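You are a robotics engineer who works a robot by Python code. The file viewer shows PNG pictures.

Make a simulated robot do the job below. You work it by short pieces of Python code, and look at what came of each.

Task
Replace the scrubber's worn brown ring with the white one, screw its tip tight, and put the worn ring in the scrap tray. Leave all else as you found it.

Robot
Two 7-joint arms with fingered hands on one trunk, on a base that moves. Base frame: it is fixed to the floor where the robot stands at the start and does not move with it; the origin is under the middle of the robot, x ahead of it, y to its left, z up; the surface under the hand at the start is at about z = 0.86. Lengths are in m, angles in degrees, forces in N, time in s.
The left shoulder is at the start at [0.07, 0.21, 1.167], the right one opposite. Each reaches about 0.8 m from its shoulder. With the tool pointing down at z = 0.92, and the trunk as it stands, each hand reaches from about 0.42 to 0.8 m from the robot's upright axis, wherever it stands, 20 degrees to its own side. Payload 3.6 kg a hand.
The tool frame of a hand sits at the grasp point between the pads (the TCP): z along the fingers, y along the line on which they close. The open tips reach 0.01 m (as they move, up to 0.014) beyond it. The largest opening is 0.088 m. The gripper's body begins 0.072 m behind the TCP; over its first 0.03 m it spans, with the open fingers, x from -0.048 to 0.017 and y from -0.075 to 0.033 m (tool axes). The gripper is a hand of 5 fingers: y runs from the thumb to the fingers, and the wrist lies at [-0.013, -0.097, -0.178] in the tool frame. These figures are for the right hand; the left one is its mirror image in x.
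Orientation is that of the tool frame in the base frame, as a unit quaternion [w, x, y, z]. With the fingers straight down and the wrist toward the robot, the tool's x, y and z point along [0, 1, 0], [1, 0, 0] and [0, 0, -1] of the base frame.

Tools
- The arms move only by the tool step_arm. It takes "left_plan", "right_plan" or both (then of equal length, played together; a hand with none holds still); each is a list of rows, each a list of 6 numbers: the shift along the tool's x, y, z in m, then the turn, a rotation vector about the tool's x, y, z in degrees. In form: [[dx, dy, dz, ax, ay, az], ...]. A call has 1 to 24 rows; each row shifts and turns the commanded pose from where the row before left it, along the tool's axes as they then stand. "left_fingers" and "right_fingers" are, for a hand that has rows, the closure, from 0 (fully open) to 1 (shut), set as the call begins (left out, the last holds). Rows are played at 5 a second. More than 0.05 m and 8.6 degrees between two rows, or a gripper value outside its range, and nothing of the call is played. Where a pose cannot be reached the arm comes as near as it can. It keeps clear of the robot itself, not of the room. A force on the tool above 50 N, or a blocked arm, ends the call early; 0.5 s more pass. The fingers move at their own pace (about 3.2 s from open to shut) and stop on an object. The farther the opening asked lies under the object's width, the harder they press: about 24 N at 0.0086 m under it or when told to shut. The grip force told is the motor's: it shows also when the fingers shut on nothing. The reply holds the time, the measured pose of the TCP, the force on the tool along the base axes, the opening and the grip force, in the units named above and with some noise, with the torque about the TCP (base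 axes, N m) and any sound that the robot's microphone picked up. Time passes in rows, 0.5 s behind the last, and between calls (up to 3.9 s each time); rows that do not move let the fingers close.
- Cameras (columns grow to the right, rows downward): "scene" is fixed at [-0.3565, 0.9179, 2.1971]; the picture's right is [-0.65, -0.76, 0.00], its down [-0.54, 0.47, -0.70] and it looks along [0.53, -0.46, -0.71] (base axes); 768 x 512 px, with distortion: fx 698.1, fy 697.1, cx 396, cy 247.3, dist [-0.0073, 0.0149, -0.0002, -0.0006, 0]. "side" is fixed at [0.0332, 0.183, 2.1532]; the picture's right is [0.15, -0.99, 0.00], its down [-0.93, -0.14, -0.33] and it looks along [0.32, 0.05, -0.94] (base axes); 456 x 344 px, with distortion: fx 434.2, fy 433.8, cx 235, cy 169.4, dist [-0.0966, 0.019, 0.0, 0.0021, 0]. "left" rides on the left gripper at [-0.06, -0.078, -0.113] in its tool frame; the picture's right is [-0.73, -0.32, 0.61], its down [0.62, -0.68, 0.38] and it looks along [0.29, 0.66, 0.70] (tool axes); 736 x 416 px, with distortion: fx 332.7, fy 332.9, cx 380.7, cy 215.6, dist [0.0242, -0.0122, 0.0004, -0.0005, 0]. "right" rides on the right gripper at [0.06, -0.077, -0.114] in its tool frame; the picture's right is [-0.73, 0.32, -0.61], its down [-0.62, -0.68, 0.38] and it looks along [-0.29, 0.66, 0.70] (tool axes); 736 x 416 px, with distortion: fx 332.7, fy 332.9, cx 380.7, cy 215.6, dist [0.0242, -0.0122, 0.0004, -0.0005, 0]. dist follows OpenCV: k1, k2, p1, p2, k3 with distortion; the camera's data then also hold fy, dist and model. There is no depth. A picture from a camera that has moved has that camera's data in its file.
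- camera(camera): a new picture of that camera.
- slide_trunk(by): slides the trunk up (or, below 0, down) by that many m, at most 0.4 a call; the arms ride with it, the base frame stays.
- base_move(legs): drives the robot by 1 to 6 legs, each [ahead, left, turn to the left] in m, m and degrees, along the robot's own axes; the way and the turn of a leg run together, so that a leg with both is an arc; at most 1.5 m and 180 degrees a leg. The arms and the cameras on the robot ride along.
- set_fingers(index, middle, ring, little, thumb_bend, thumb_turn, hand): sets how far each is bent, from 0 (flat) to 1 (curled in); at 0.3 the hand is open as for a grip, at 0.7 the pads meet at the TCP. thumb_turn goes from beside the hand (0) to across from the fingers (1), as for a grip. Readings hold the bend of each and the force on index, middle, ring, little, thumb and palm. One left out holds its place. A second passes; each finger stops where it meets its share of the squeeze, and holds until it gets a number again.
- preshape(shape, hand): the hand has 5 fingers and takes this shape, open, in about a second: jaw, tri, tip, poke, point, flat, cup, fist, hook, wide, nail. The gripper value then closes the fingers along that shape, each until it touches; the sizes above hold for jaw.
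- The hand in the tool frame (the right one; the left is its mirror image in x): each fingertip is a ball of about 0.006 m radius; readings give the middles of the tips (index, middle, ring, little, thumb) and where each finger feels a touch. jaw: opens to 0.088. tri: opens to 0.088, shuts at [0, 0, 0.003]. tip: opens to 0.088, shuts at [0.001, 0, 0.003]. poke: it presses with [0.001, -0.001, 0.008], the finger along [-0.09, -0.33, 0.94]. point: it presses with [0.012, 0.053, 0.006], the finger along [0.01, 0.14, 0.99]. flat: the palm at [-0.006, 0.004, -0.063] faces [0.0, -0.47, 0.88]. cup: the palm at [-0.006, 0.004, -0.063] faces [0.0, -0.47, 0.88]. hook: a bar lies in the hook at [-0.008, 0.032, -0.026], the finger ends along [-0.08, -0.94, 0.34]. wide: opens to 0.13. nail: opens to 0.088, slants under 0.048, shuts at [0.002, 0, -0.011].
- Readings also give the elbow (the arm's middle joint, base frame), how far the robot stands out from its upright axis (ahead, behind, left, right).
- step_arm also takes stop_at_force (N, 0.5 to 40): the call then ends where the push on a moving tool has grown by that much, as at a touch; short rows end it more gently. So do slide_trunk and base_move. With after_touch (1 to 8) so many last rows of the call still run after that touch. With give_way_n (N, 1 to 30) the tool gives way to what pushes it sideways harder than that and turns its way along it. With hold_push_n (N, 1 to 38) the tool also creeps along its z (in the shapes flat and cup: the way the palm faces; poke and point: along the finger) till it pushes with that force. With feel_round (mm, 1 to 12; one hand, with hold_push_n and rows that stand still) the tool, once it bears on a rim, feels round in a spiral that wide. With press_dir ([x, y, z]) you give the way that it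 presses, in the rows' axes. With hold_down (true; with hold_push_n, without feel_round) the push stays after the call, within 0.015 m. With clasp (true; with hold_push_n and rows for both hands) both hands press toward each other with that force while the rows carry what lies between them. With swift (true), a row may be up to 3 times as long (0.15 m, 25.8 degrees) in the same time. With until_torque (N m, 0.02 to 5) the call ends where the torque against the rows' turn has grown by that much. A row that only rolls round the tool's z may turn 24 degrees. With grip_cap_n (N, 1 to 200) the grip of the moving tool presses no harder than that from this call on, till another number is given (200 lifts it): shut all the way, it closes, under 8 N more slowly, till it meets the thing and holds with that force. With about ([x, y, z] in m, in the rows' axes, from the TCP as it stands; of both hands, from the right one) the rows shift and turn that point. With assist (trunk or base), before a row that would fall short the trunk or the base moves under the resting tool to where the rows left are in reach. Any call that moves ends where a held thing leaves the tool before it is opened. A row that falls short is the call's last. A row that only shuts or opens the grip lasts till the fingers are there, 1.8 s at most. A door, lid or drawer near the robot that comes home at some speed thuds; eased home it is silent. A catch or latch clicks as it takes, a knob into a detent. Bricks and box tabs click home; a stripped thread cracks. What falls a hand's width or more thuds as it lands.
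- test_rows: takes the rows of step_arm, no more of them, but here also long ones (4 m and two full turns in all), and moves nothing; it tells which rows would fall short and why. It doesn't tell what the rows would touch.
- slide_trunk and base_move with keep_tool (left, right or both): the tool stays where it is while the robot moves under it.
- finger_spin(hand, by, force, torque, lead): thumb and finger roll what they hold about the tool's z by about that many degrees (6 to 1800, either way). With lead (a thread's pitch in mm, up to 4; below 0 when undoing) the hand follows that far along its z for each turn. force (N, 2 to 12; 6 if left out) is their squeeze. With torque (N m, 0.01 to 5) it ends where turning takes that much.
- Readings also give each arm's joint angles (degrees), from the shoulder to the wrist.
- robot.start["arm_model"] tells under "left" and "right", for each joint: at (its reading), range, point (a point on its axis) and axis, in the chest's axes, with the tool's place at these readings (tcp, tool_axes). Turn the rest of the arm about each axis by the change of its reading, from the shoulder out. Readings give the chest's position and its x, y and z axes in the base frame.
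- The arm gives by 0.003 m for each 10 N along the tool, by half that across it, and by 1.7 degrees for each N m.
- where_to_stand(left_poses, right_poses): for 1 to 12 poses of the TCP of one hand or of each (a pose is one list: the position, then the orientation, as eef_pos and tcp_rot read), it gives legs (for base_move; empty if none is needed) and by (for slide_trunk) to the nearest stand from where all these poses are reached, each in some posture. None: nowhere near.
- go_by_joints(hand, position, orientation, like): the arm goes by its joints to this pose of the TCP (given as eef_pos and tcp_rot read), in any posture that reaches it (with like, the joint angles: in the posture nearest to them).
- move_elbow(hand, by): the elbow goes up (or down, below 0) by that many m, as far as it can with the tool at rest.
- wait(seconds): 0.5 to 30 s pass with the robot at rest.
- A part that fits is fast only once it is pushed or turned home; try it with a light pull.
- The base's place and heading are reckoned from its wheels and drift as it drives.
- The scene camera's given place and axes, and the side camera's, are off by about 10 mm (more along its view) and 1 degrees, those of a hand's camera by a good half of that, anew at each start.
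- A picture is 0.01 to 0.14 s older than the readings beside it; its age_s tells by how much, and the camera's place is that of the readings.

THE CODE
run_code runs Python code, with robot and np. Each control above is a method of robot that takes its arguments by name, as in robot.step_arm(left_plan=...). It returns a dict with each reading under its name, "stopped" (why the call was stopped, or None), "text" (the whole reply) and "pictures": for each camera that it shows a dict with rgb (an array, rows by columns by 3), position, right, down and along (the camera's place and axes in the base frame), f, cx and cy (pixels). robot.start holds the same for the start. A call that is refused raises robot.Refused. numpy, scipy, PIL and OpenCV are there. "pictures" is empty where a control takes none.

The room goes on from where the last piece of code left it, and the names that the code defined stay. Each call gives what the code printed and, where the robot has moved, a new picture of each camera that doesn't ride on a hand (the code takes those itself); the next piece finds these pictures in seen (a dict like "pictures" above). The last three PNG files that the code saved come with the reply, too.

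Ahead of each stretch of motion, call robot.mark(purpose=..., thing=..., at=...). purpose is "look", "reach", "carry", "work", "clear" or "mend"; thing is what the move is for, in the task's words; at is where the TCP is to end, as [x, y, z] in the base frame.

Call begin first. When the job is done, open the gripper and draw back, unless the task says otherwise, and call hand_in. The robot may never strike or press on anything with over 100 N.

Request:
begin()

```text
The code runs in /workdir/runs/start0.
clock: 0.0
left_eef_pos: [0.347, 0.4506, 1.2617]
left_tcp_rot: [0.001, 0.707, 0.707, -0.001]
left_wrist_force: [0.2, 0.4, 0.0]
left_ft_torque: [-0.02, -0.01, 0.0]
left_gripper_width: 0.0875
left_grasp_force: 0.1
left_shape: jaw
left_bend: [0.3, 0.3, 0.3, 0.3, 0.3, 0.97]
left_finger forces: [0.1, 0.0, 0.0, 0.0, 0.0, 0.1]
left_fingertips: [[-0.0039, 0.0491, 0.0018], [0.0094, 0.05, 0.0026], [0.0227, 0.0497, 0.0002], [0.036, 0.0483, -0.0161], [-0.0005, -0.0495, 0.0001]]
left_joint angles: [41.2, 118.5, -7.5, 104.4, 117.2, -80.8, 9.2]
left_elbow: [-0.0015, 0.484, 1.2941]
right_eef_pos: [0.4375, 0.0431, 1.298]
right_tcp_rot: [0.0, 0.707, 0.707, -0.001]
right_wrist_force: [-0.3, 0.5, -0.6]
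right_ft_torque: [-0.02, -0.01, -0.01]
right_gripper_width: 0.0876
right_grasp_force: 0.1
right_shape: jaw
right_bend: [0.3, 0.3, 0.3, 0.3, 0.3, 0.97]
right_finger forces: [0.1, 0.1, 0.0, 0.0, 0.1, 0.0]
right_fingertips: [[0.0053, 0.049, 0.0026], [-0.0099, 0.05, 0.0031], [-0.0236, 0.0499, -0.0001], [-0.0361, 0.0484, -0.0161], [0.0003, -0.0501, 0.0005]]
right_joint angles: [151.5, 10.2, -106.2, 86.7, 115.1, -80.8, 71.1]
right_elbow: [0.2244, -0.2397, 1.4321]
trunk travel left (down, up): [-0.703, 0.237]
robot x, y, heading: [0.0027, 0.0007, 0.1]
stands out: [0.502, 0.267, 0.552, 0.301]
chest position: [0.0017, 0.0015, 1.1675]
chest axes: [[1.0, 0.0, -0.0014], [0.0, 1.0, -0.0016], [0.0014, 0.0016, 1.0]]
at 0 s; pictures: scene, side
```

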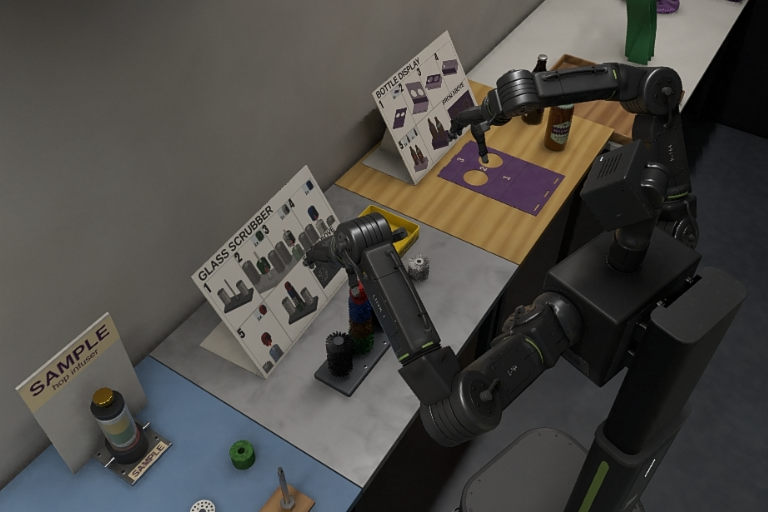

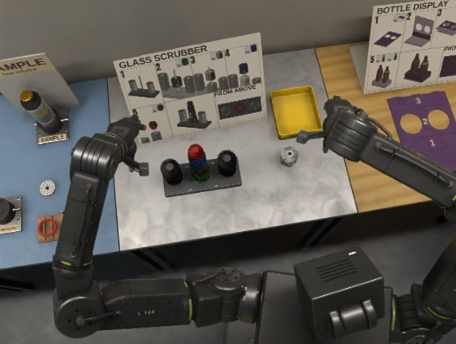

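```python
from PIL import Image
import cv2, json
print(robot.start.keys())
print(robot.start['arm_model'])
P={}
for c in ['scene','side','left','right']:
    r=robot.camera(camera=c); P[c]=r['pictures'][c]
    print(c,{k:v for k,v in P[c].items() if k!='rgb'})
def crop(p,box,s,name):
    im=Image.fromarray(p['rgb']).crop(box); im=im.resize((im.width*s,im.height*s),Image.LANCZOS); im.save(name)
crop(P['side'],(100,20,340,220),5,'a.png')
crop(P['left'],(0,0,736,416),2,'b.png')
crop(P['right'],(0,0,736,416),2,'c.png')
```

```text
dict_keys(['stopped', 'text', 'clock', 'left_eef_pos', 'left_tcp_rot', 'left_wrist_force', 'left_ft_torque', 'left_gripper_width', 'left_grasp_force', 'left_shape', 'left_bend', 'left_finger forces', 'left_fingertips', 'left_joint angles', 'left_elbow', 'right_eef_pos', 'right_tcp_rot', 'right_wrist_force', 'right_ft_torque', 'right_gripper_width', 'right_grasp_force', 'right_shape', 'right_bend', 'right_finger forces', 'right_fingertips', 'right_joint angles', 'right_elbow', 'trunk travel left (down, up)', 'robot x, y, heading', 'stands out', 'chest position', 'chest axes', 'pictures', 'arm_model'])
{'left': {'at': [41.2, 118.5, -7.51, 104.42, 117.18, -80.81, 9.23], 'range': [[-66.0, 170.0], [-23.0, 147.0], [-147.0, 147.0], [2.0, 144.0], [-164.0, 164.0], [-81.0, 81.0], [-172.0, 172.0]], 'point': [[0.0683, 0.1404, 0.0005], [0.0683, 0.2084, 0.0006], [0.0393, 0.2892, 0.0337], [-0.0044, 0.4796, 0.1276], [0.0741, 0.4899, 0.1847], [0.247, 0.4584, 0.2759], [0.2802, 0.4584, 0.232]], 'axis': [[0.0, -1.0, -0.0016], [0.7515, -0.0011, 0.6598], [0.3148, -0.8782, -0.36], [0.4766, 0.4743, -0.7402], [-0.8733, 0.1592, -0.4603], [-0.1283, -0.9869, -0.0979], [-0.6033, -0.0007, 0.7975]], 'slides': [False, False, False, False, False, False, False], 'tcp': [0.3442, 0.446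, 0.0982], 'tool_axes': [[0.0004, 1.0, 0.0011], [1.0, -0.0004, 0.0019], [0.0019, 0.0011, -1.0]]}, 'right': {'at': [151.49, 10.16, -106.2, 86.72, 115.08, -80.78, 71.08], 'range': [[-66.0, 170.0], [-23.0, 147.0], [-147.0, 147.0], [2.0, 144.0], [-164.0, 164.0], [-81.0, 81.0], [-172.0, 172.0]], 'point': [[0.0683, -0.1443, 0.0], [0.0683, -0.2122, -0.0001], [0.1114, -0.2286, 0.0795], [0.2215, -0.2392, 0.2659], [0.2674, -0.159, 0.2973], [0.3372, 0.0259, 0.3106], [0.3703, 0.026, 0.2667]], 'axis': [[0.0, -1.0, -0.0016], [0.8794, 0.0008, -0.476], [0.4685, -0.1777, 0.8654], [-0.8211, 0.2738, 0.5008], [0.3522, 0.9335, 0.0672], [0.7548, -0.3258, 0.5693], [0.6027, 0.0018, -0.798]], 'slides': [False, False, False, False, False, False, False], 'tcp': [0.4343, 0.0389, 0.1329], 'tool_axes': [[0.0003, 1.0, 0.0024], [1.0, -0.0003, 0.0011], [0.0011, 0.0024, -1.0]]}}
scene {'position': array([-0.3565,  0.9179,  2.1971]), 'right': array([-0.6536, -0.7569,  0.    ]), 'down': array([-0.5408,  0.467 , -0.6997]), 'along': array([ 0.5295, -0.4573, -0.7145]), 'f': 698.1, 'cx': 396.0, 'cy': 247.3, 'fy': 697.1, 'dist': array([-0.0073,  0.0149, -0.0002, -0.0006,  0.    ]), 'model': 'radial', 'age_s': 0.033}
side {'position': array([0.0332, 0.183 , 2.1532]), 'right': array([ 0.1493, -0.9888,  0.    ]), 'down': array([-0.9343, -0.1411, -0.3273]), 'along': array([ 0.3236,  0.0489, -0.9449]), 'f': 434.2, 'cx': 235.0, 'cy': 169.4, 'fy': 433.8, 'dist': array([-0.0966,  0.019 ,  0.    ,  0.0021,  0.    ]), 'model': 'radial', 'age_s': 0.048}
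left {'position': array([0.2704, 0.3906, 1.3759]), 'right': array([-0.3228, -0.7261, -0.607 ]), 'down': array([-0.6806,  0.6238, -0.3843]), 'along': array([ 0.6577,  0.2892, -0.6956]), 'f': 332.7, 'cx': 380.7, 'cy': 215.6, 'fy': 332.9, 'dist': array([ 0.0242, -0.0122,  0.0004, -0.0005,  0.    ]), 'model': 'radial', 'age_s': 0.049}
right {'position': array([0.3602, 0.1027, 1.4113]), 'right': array([ 0.3239, -0.725 ,  0.6079]), 'down': array([-0.682 , -0.6242, -0.3811]), 'along': array([ 0.6557, -0.2911, -0.6967]), 'f': 332.7, 'cx': 380.7, 'cy': 215.6, 'fy': 332.9, 'dist': array([ 0.0242, -0.0122,  0.0004, -0.0005,  0.    ]), 'model': 'radial', 'age_s': 0.053}
at 0 s; pictures: a.png, b.png, c.png
```

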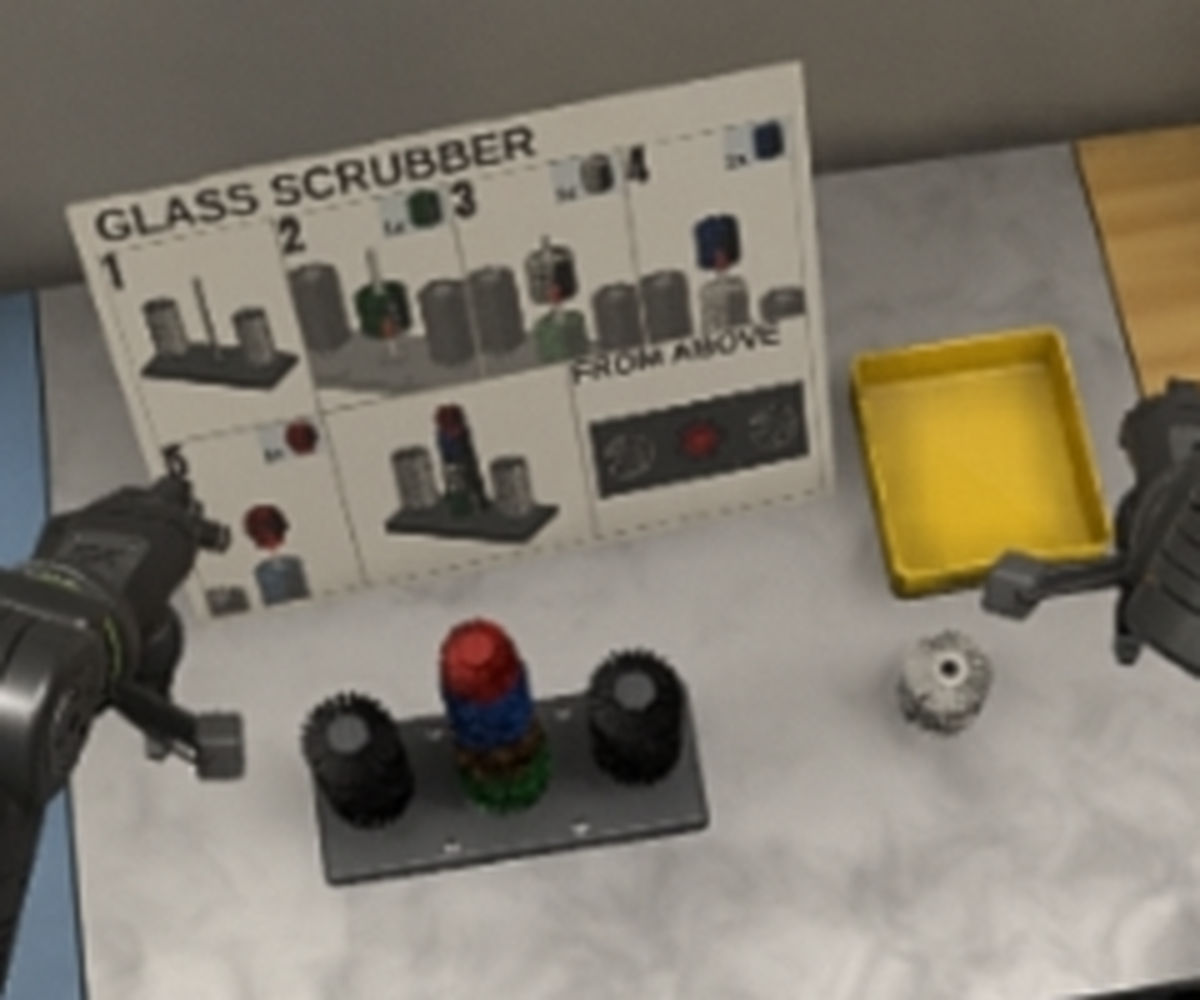

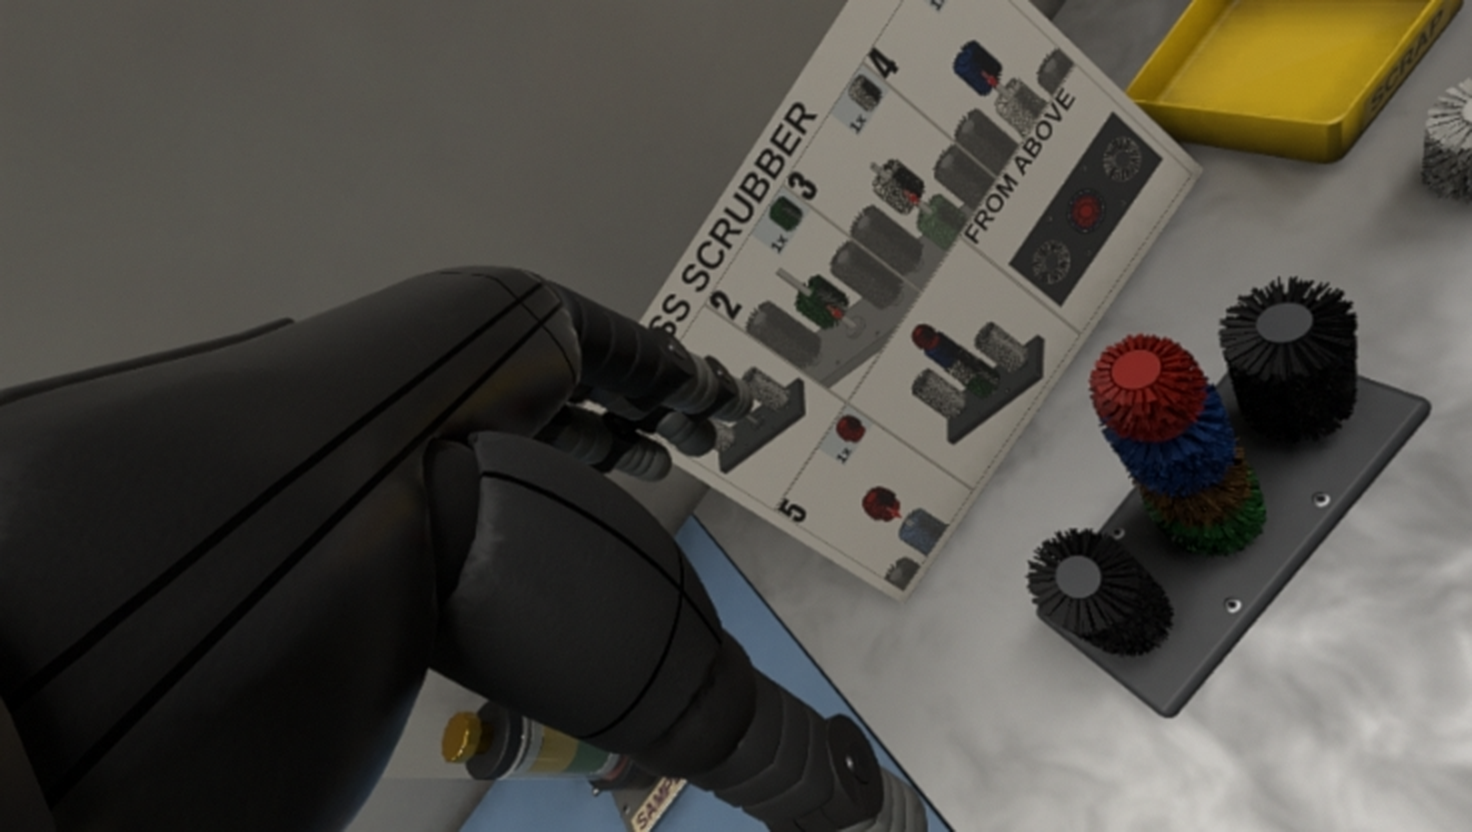

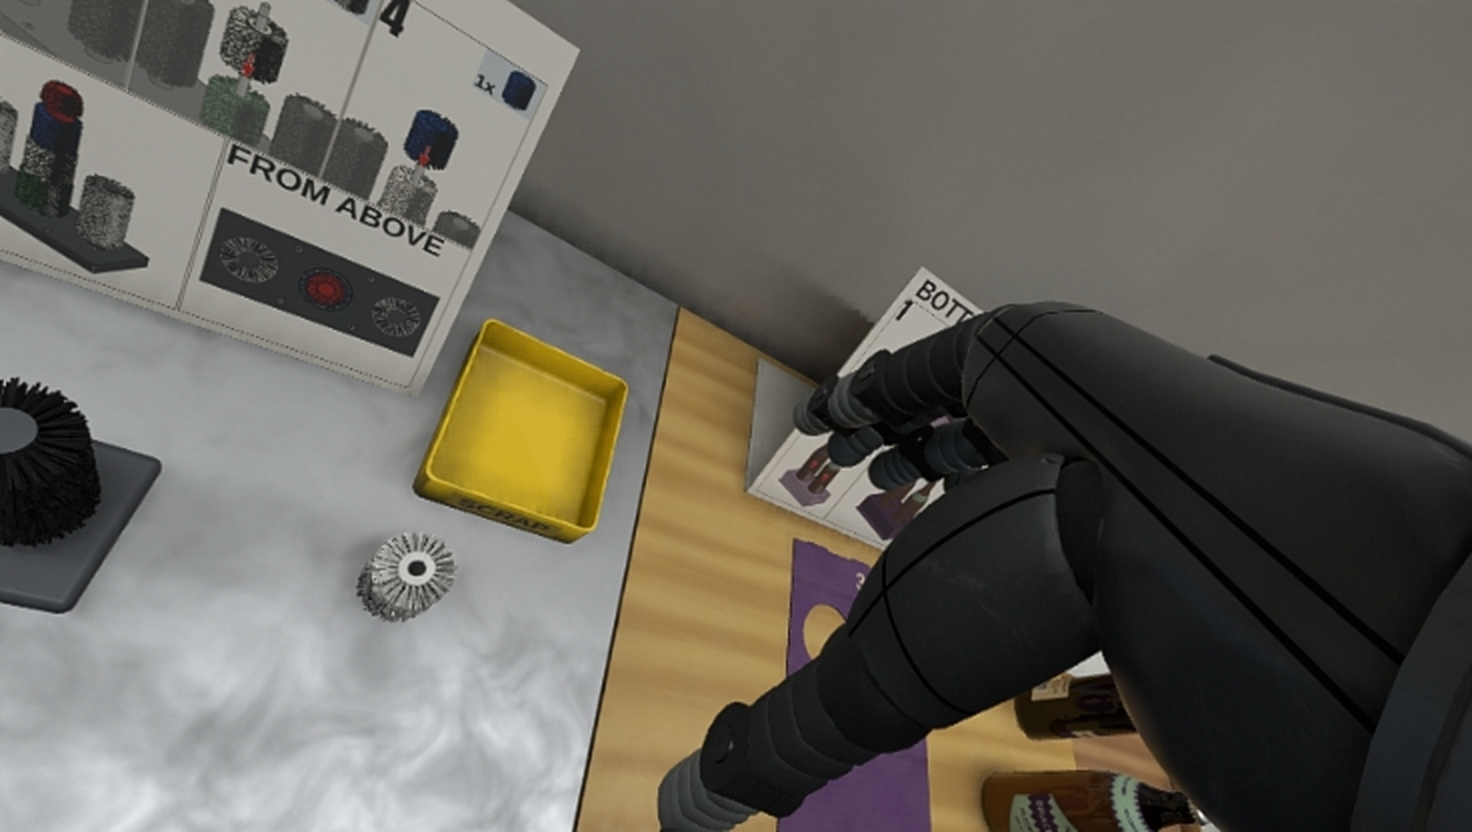

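```python
def avg(c,n=6):
    ims=[robot.camera(camera=c)['pictures'][c] for _ in range(n)]
    p=dict(ims[-1]); p['rgb']=np.mean([i['rgb'].astype(float) for i in ims],0).astype(np.uint8)
    for k in ['position','right','down','along']: p[k]=np.mean([i[k] for i in ims],0)
    return p
for c in P: P[c]=avg(c)
from PIL import ImageDraw
def crop(p,box,s,name,gam=1.0,grid=10,pts=None):
    a=(255*(p['rgb']/255.)**gam).astype(np.uint8)
    im=Image.fromarray(a).crop(box); im=im.resize((im.width*s,im.height*s),Image.BICUBIC)
    d=ImageDraw.Draw(im)
    if grid:
        for x in range((box[0]//grid+1)*grid,box[2],grid):
            X=(x-box[0]+.5)*s; d.line([X,0,X,8],fill=(0,255,255)); d.text((X+2,8),str(x),fill=(0,255,255))
        for y in range((box[1]//grid+1)*grid,box[3],grid):
            Y=(y-box[1]+.5)*s; d.line([0,Y,8,Y],fill=(0,255,255)); d.text((10,Y-5),str(y),fill=(0,255,255))
    if pts is not None:
        for u,v in pts:
            X=(u-box[0]+.5)*s;Y=(v-box[1]+.5)*s; d.ellipse([X-1.5,Y-1.5,X+1.5,Y+1.5],fill=(0,255,0))
    im.save(name)
crop(P['left'],(500,125,730,370),5,'a.png',0.6)
crop(P['scene'],(300,240,450,410),7,'b.png',0.6)
crop(P['side'],(150,130,310,210),9,'c.png',0.7)
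```

```text
at 0 s; pictures: a.png, b.png, c.png
```

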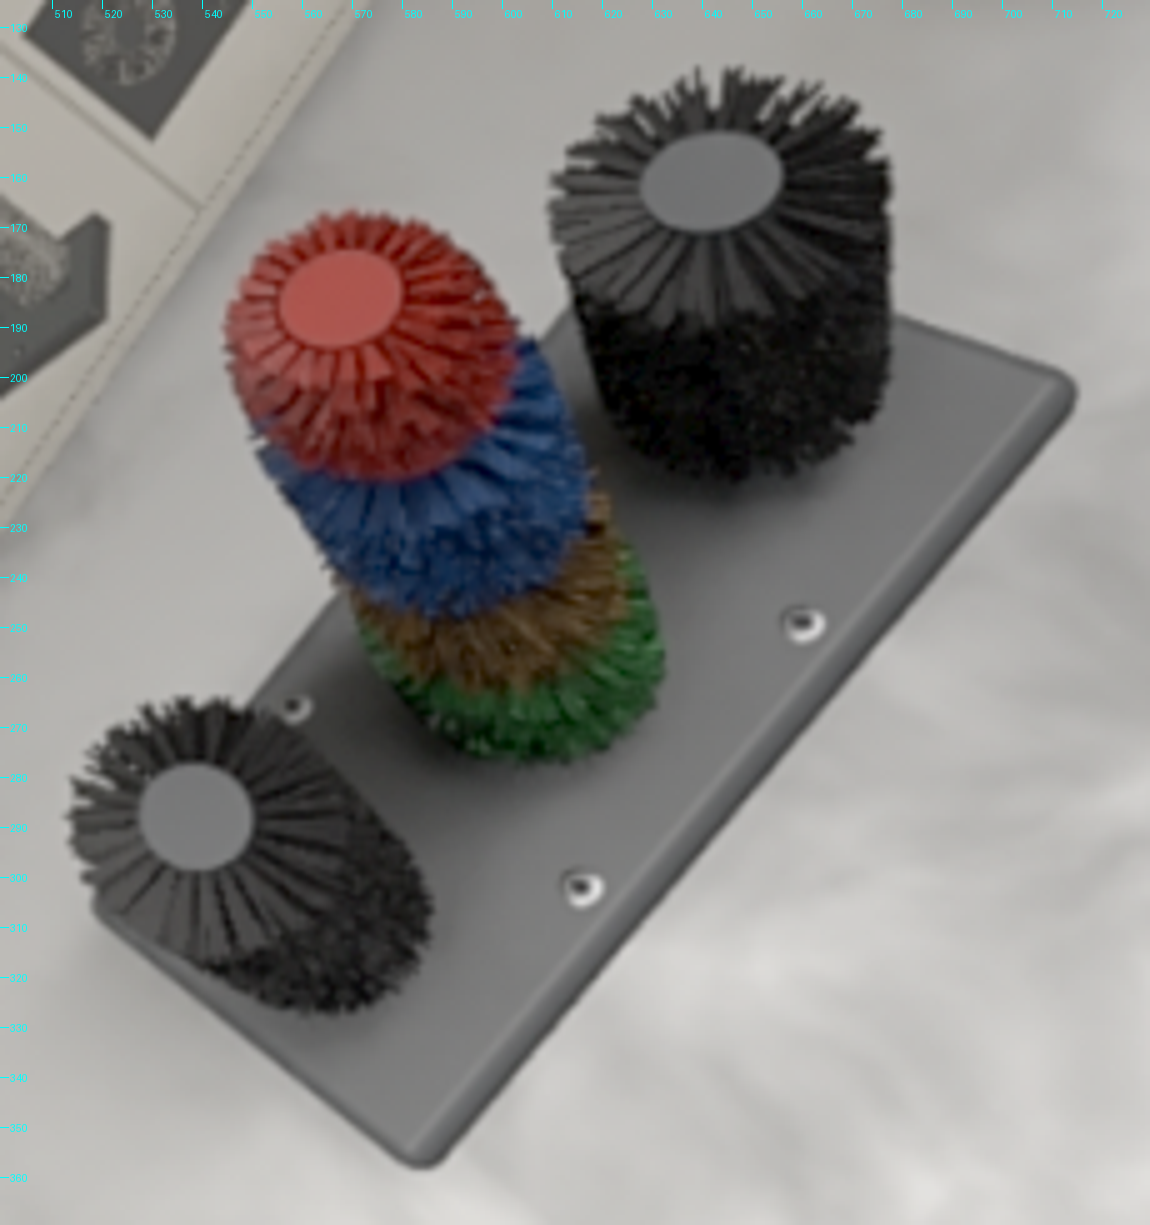

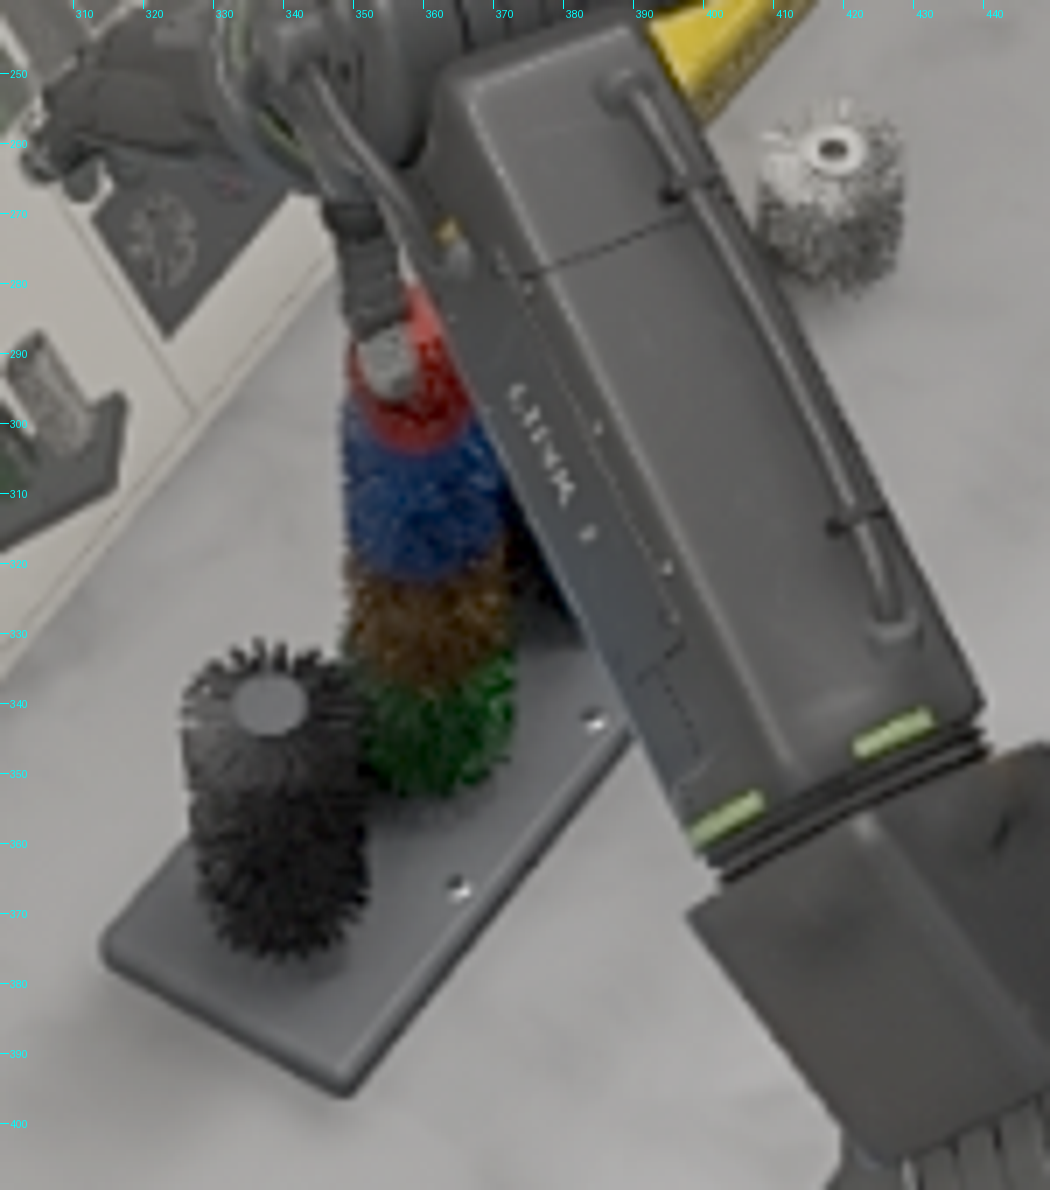

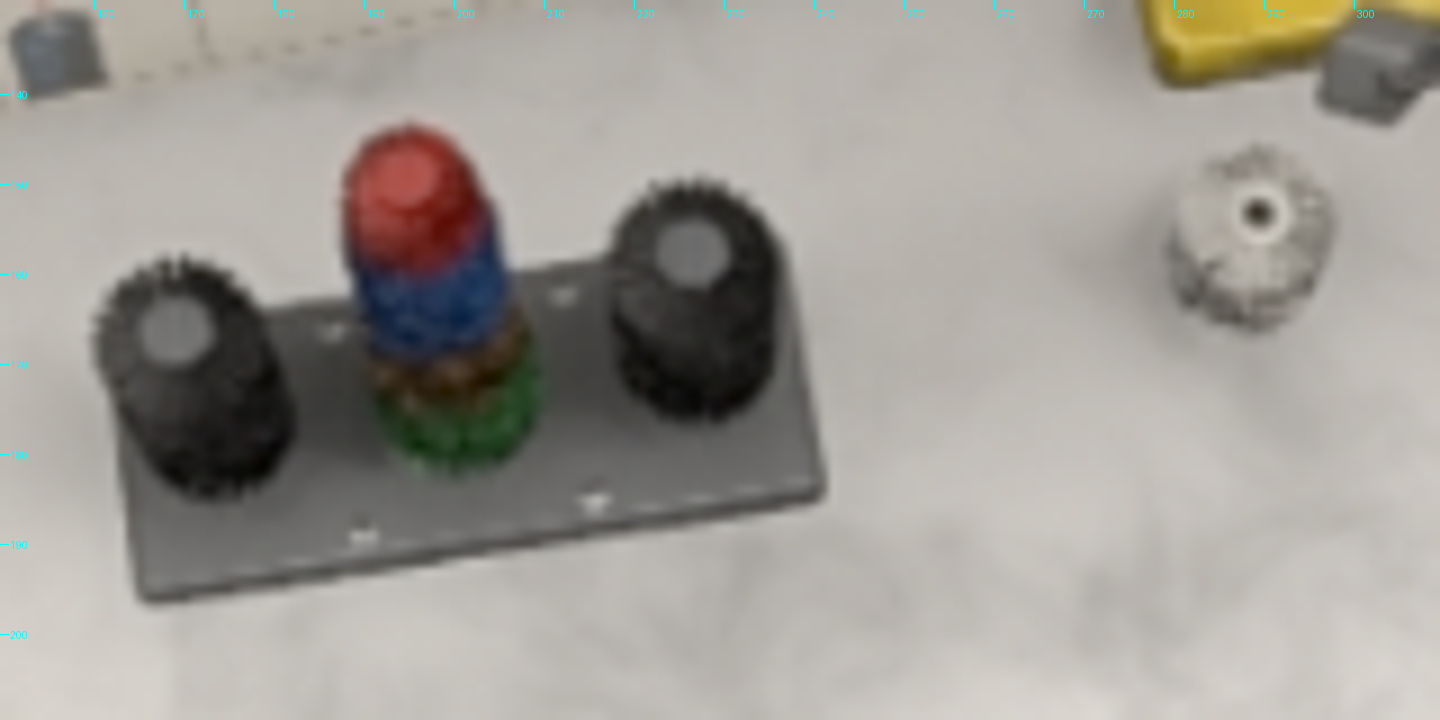

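```python
crop(P['right'],(0,140,360,330),4,'a.png',0.7)
crop(P['left'],(330,0,736,310),3,'b.png',0.7)
crop(P['right'],(0,0,300,200),5,'c.png',0.7)
```

```text
at 0 s; pictures: a.png, b.png, c.png
```

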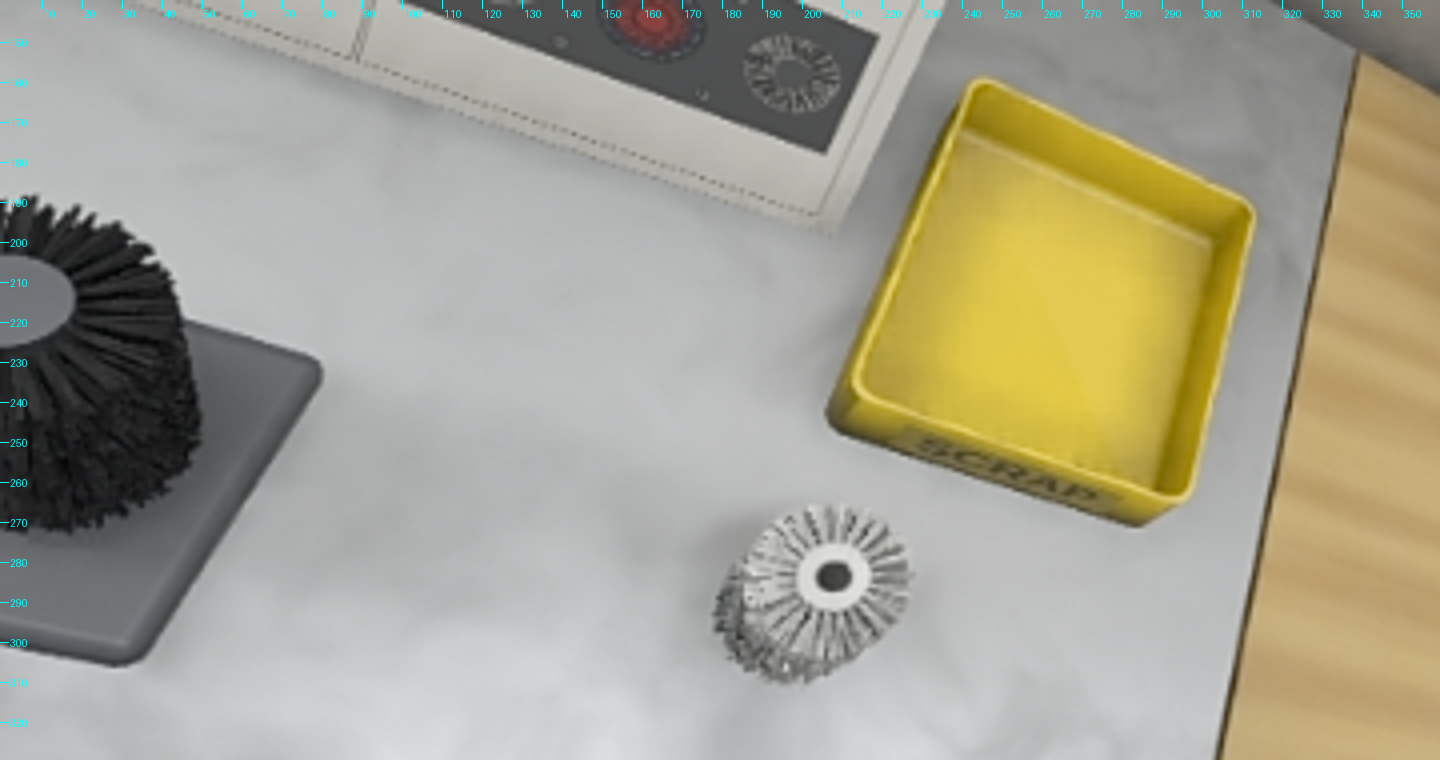

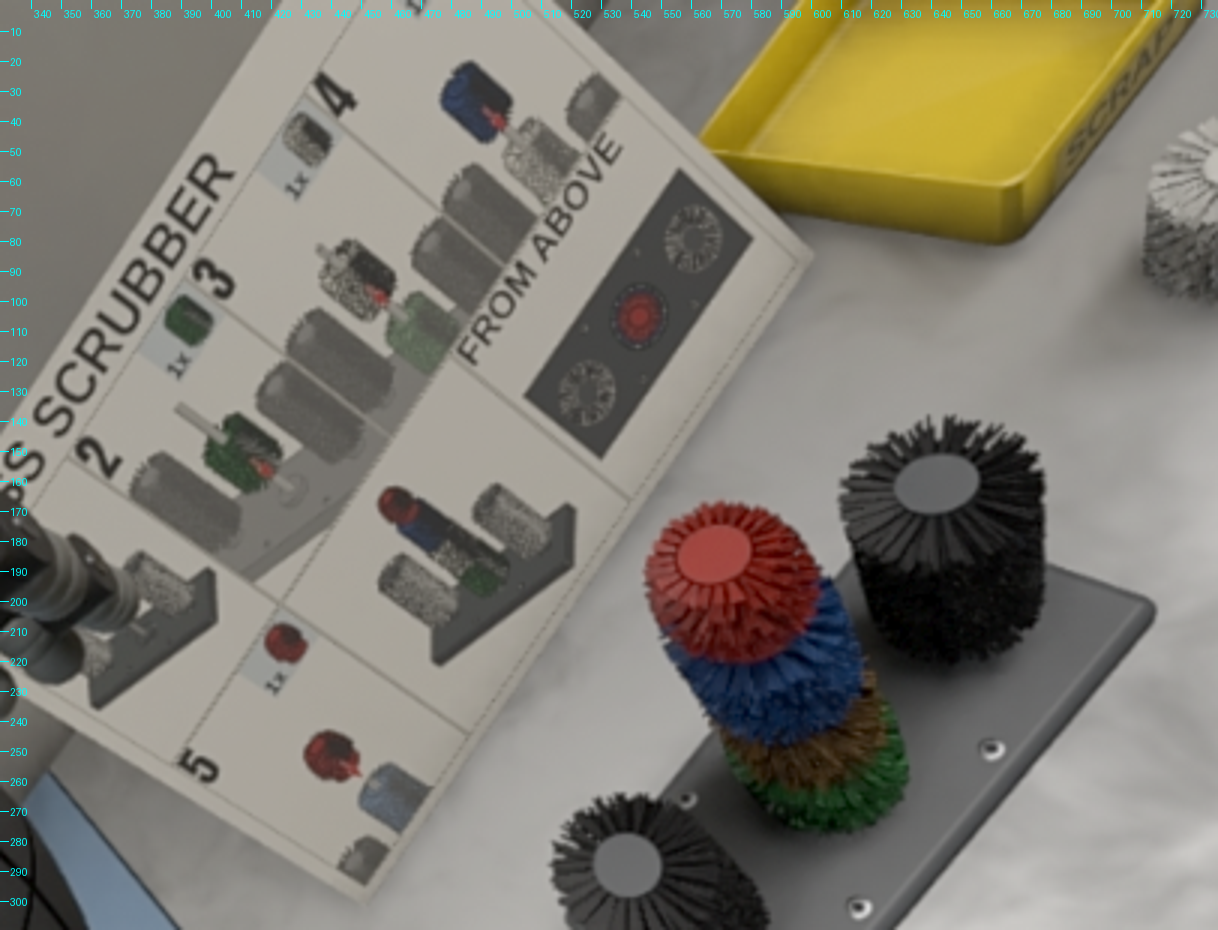

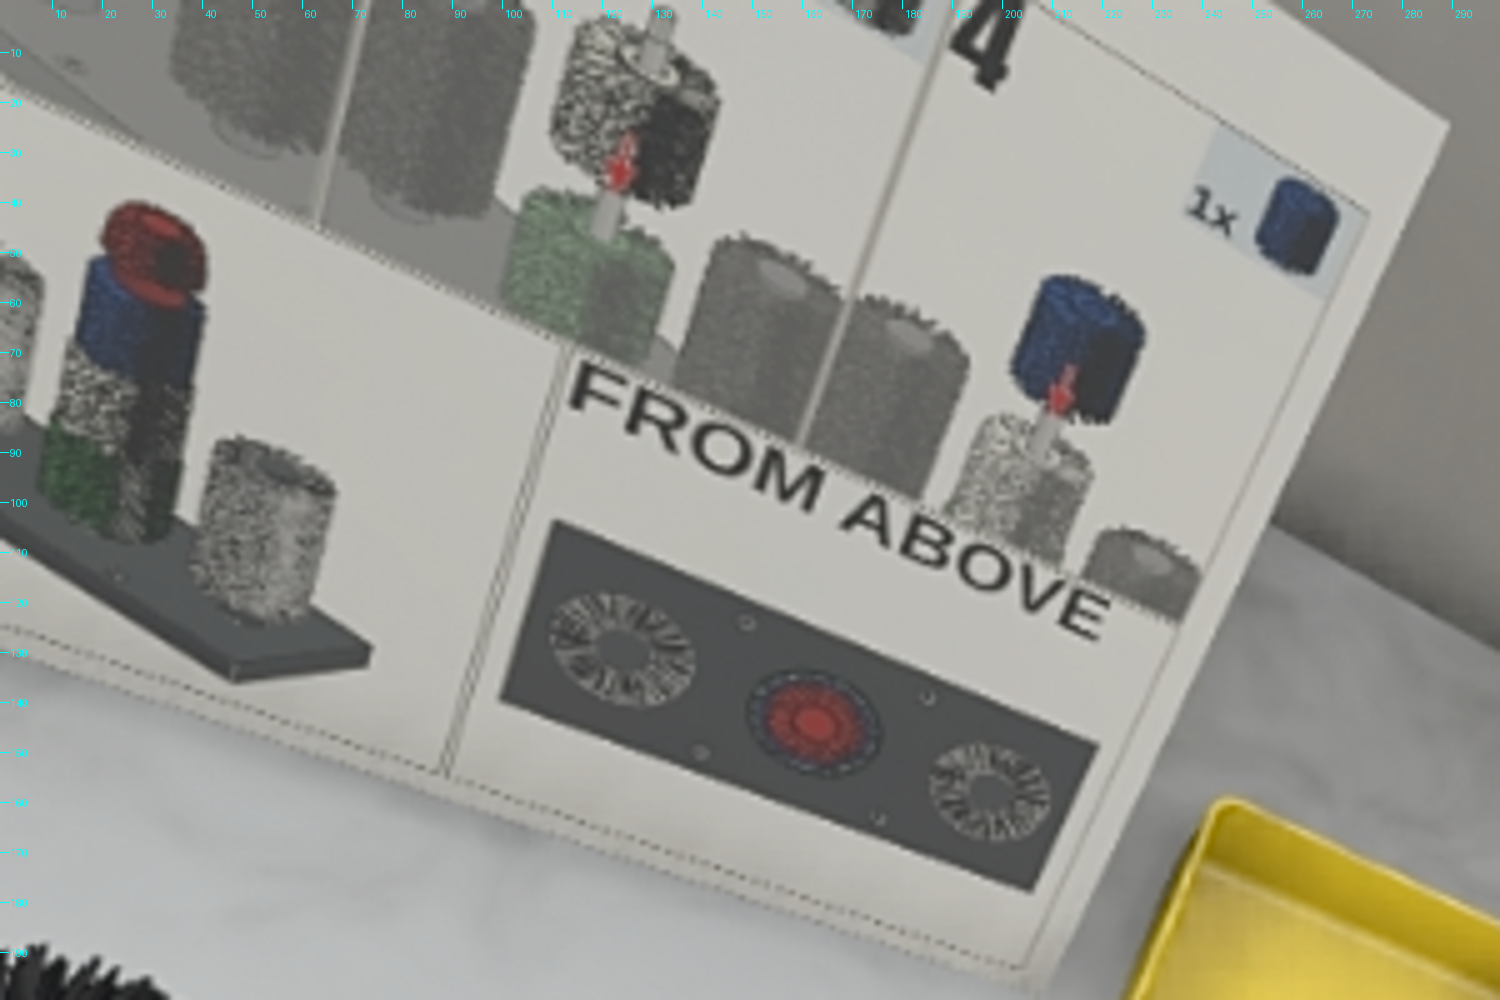

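```python
crop(P['scene'],(180,155,450,410),5,'a.png',0.8)
crop(P['side'],(100,20,370,260),5,'b.png',0.8)
crop(P['right'],(165,255,245,320),14,'c.png',0.9)
```

```text
at 0 s; pictures: a.png, b.png, c.png
```

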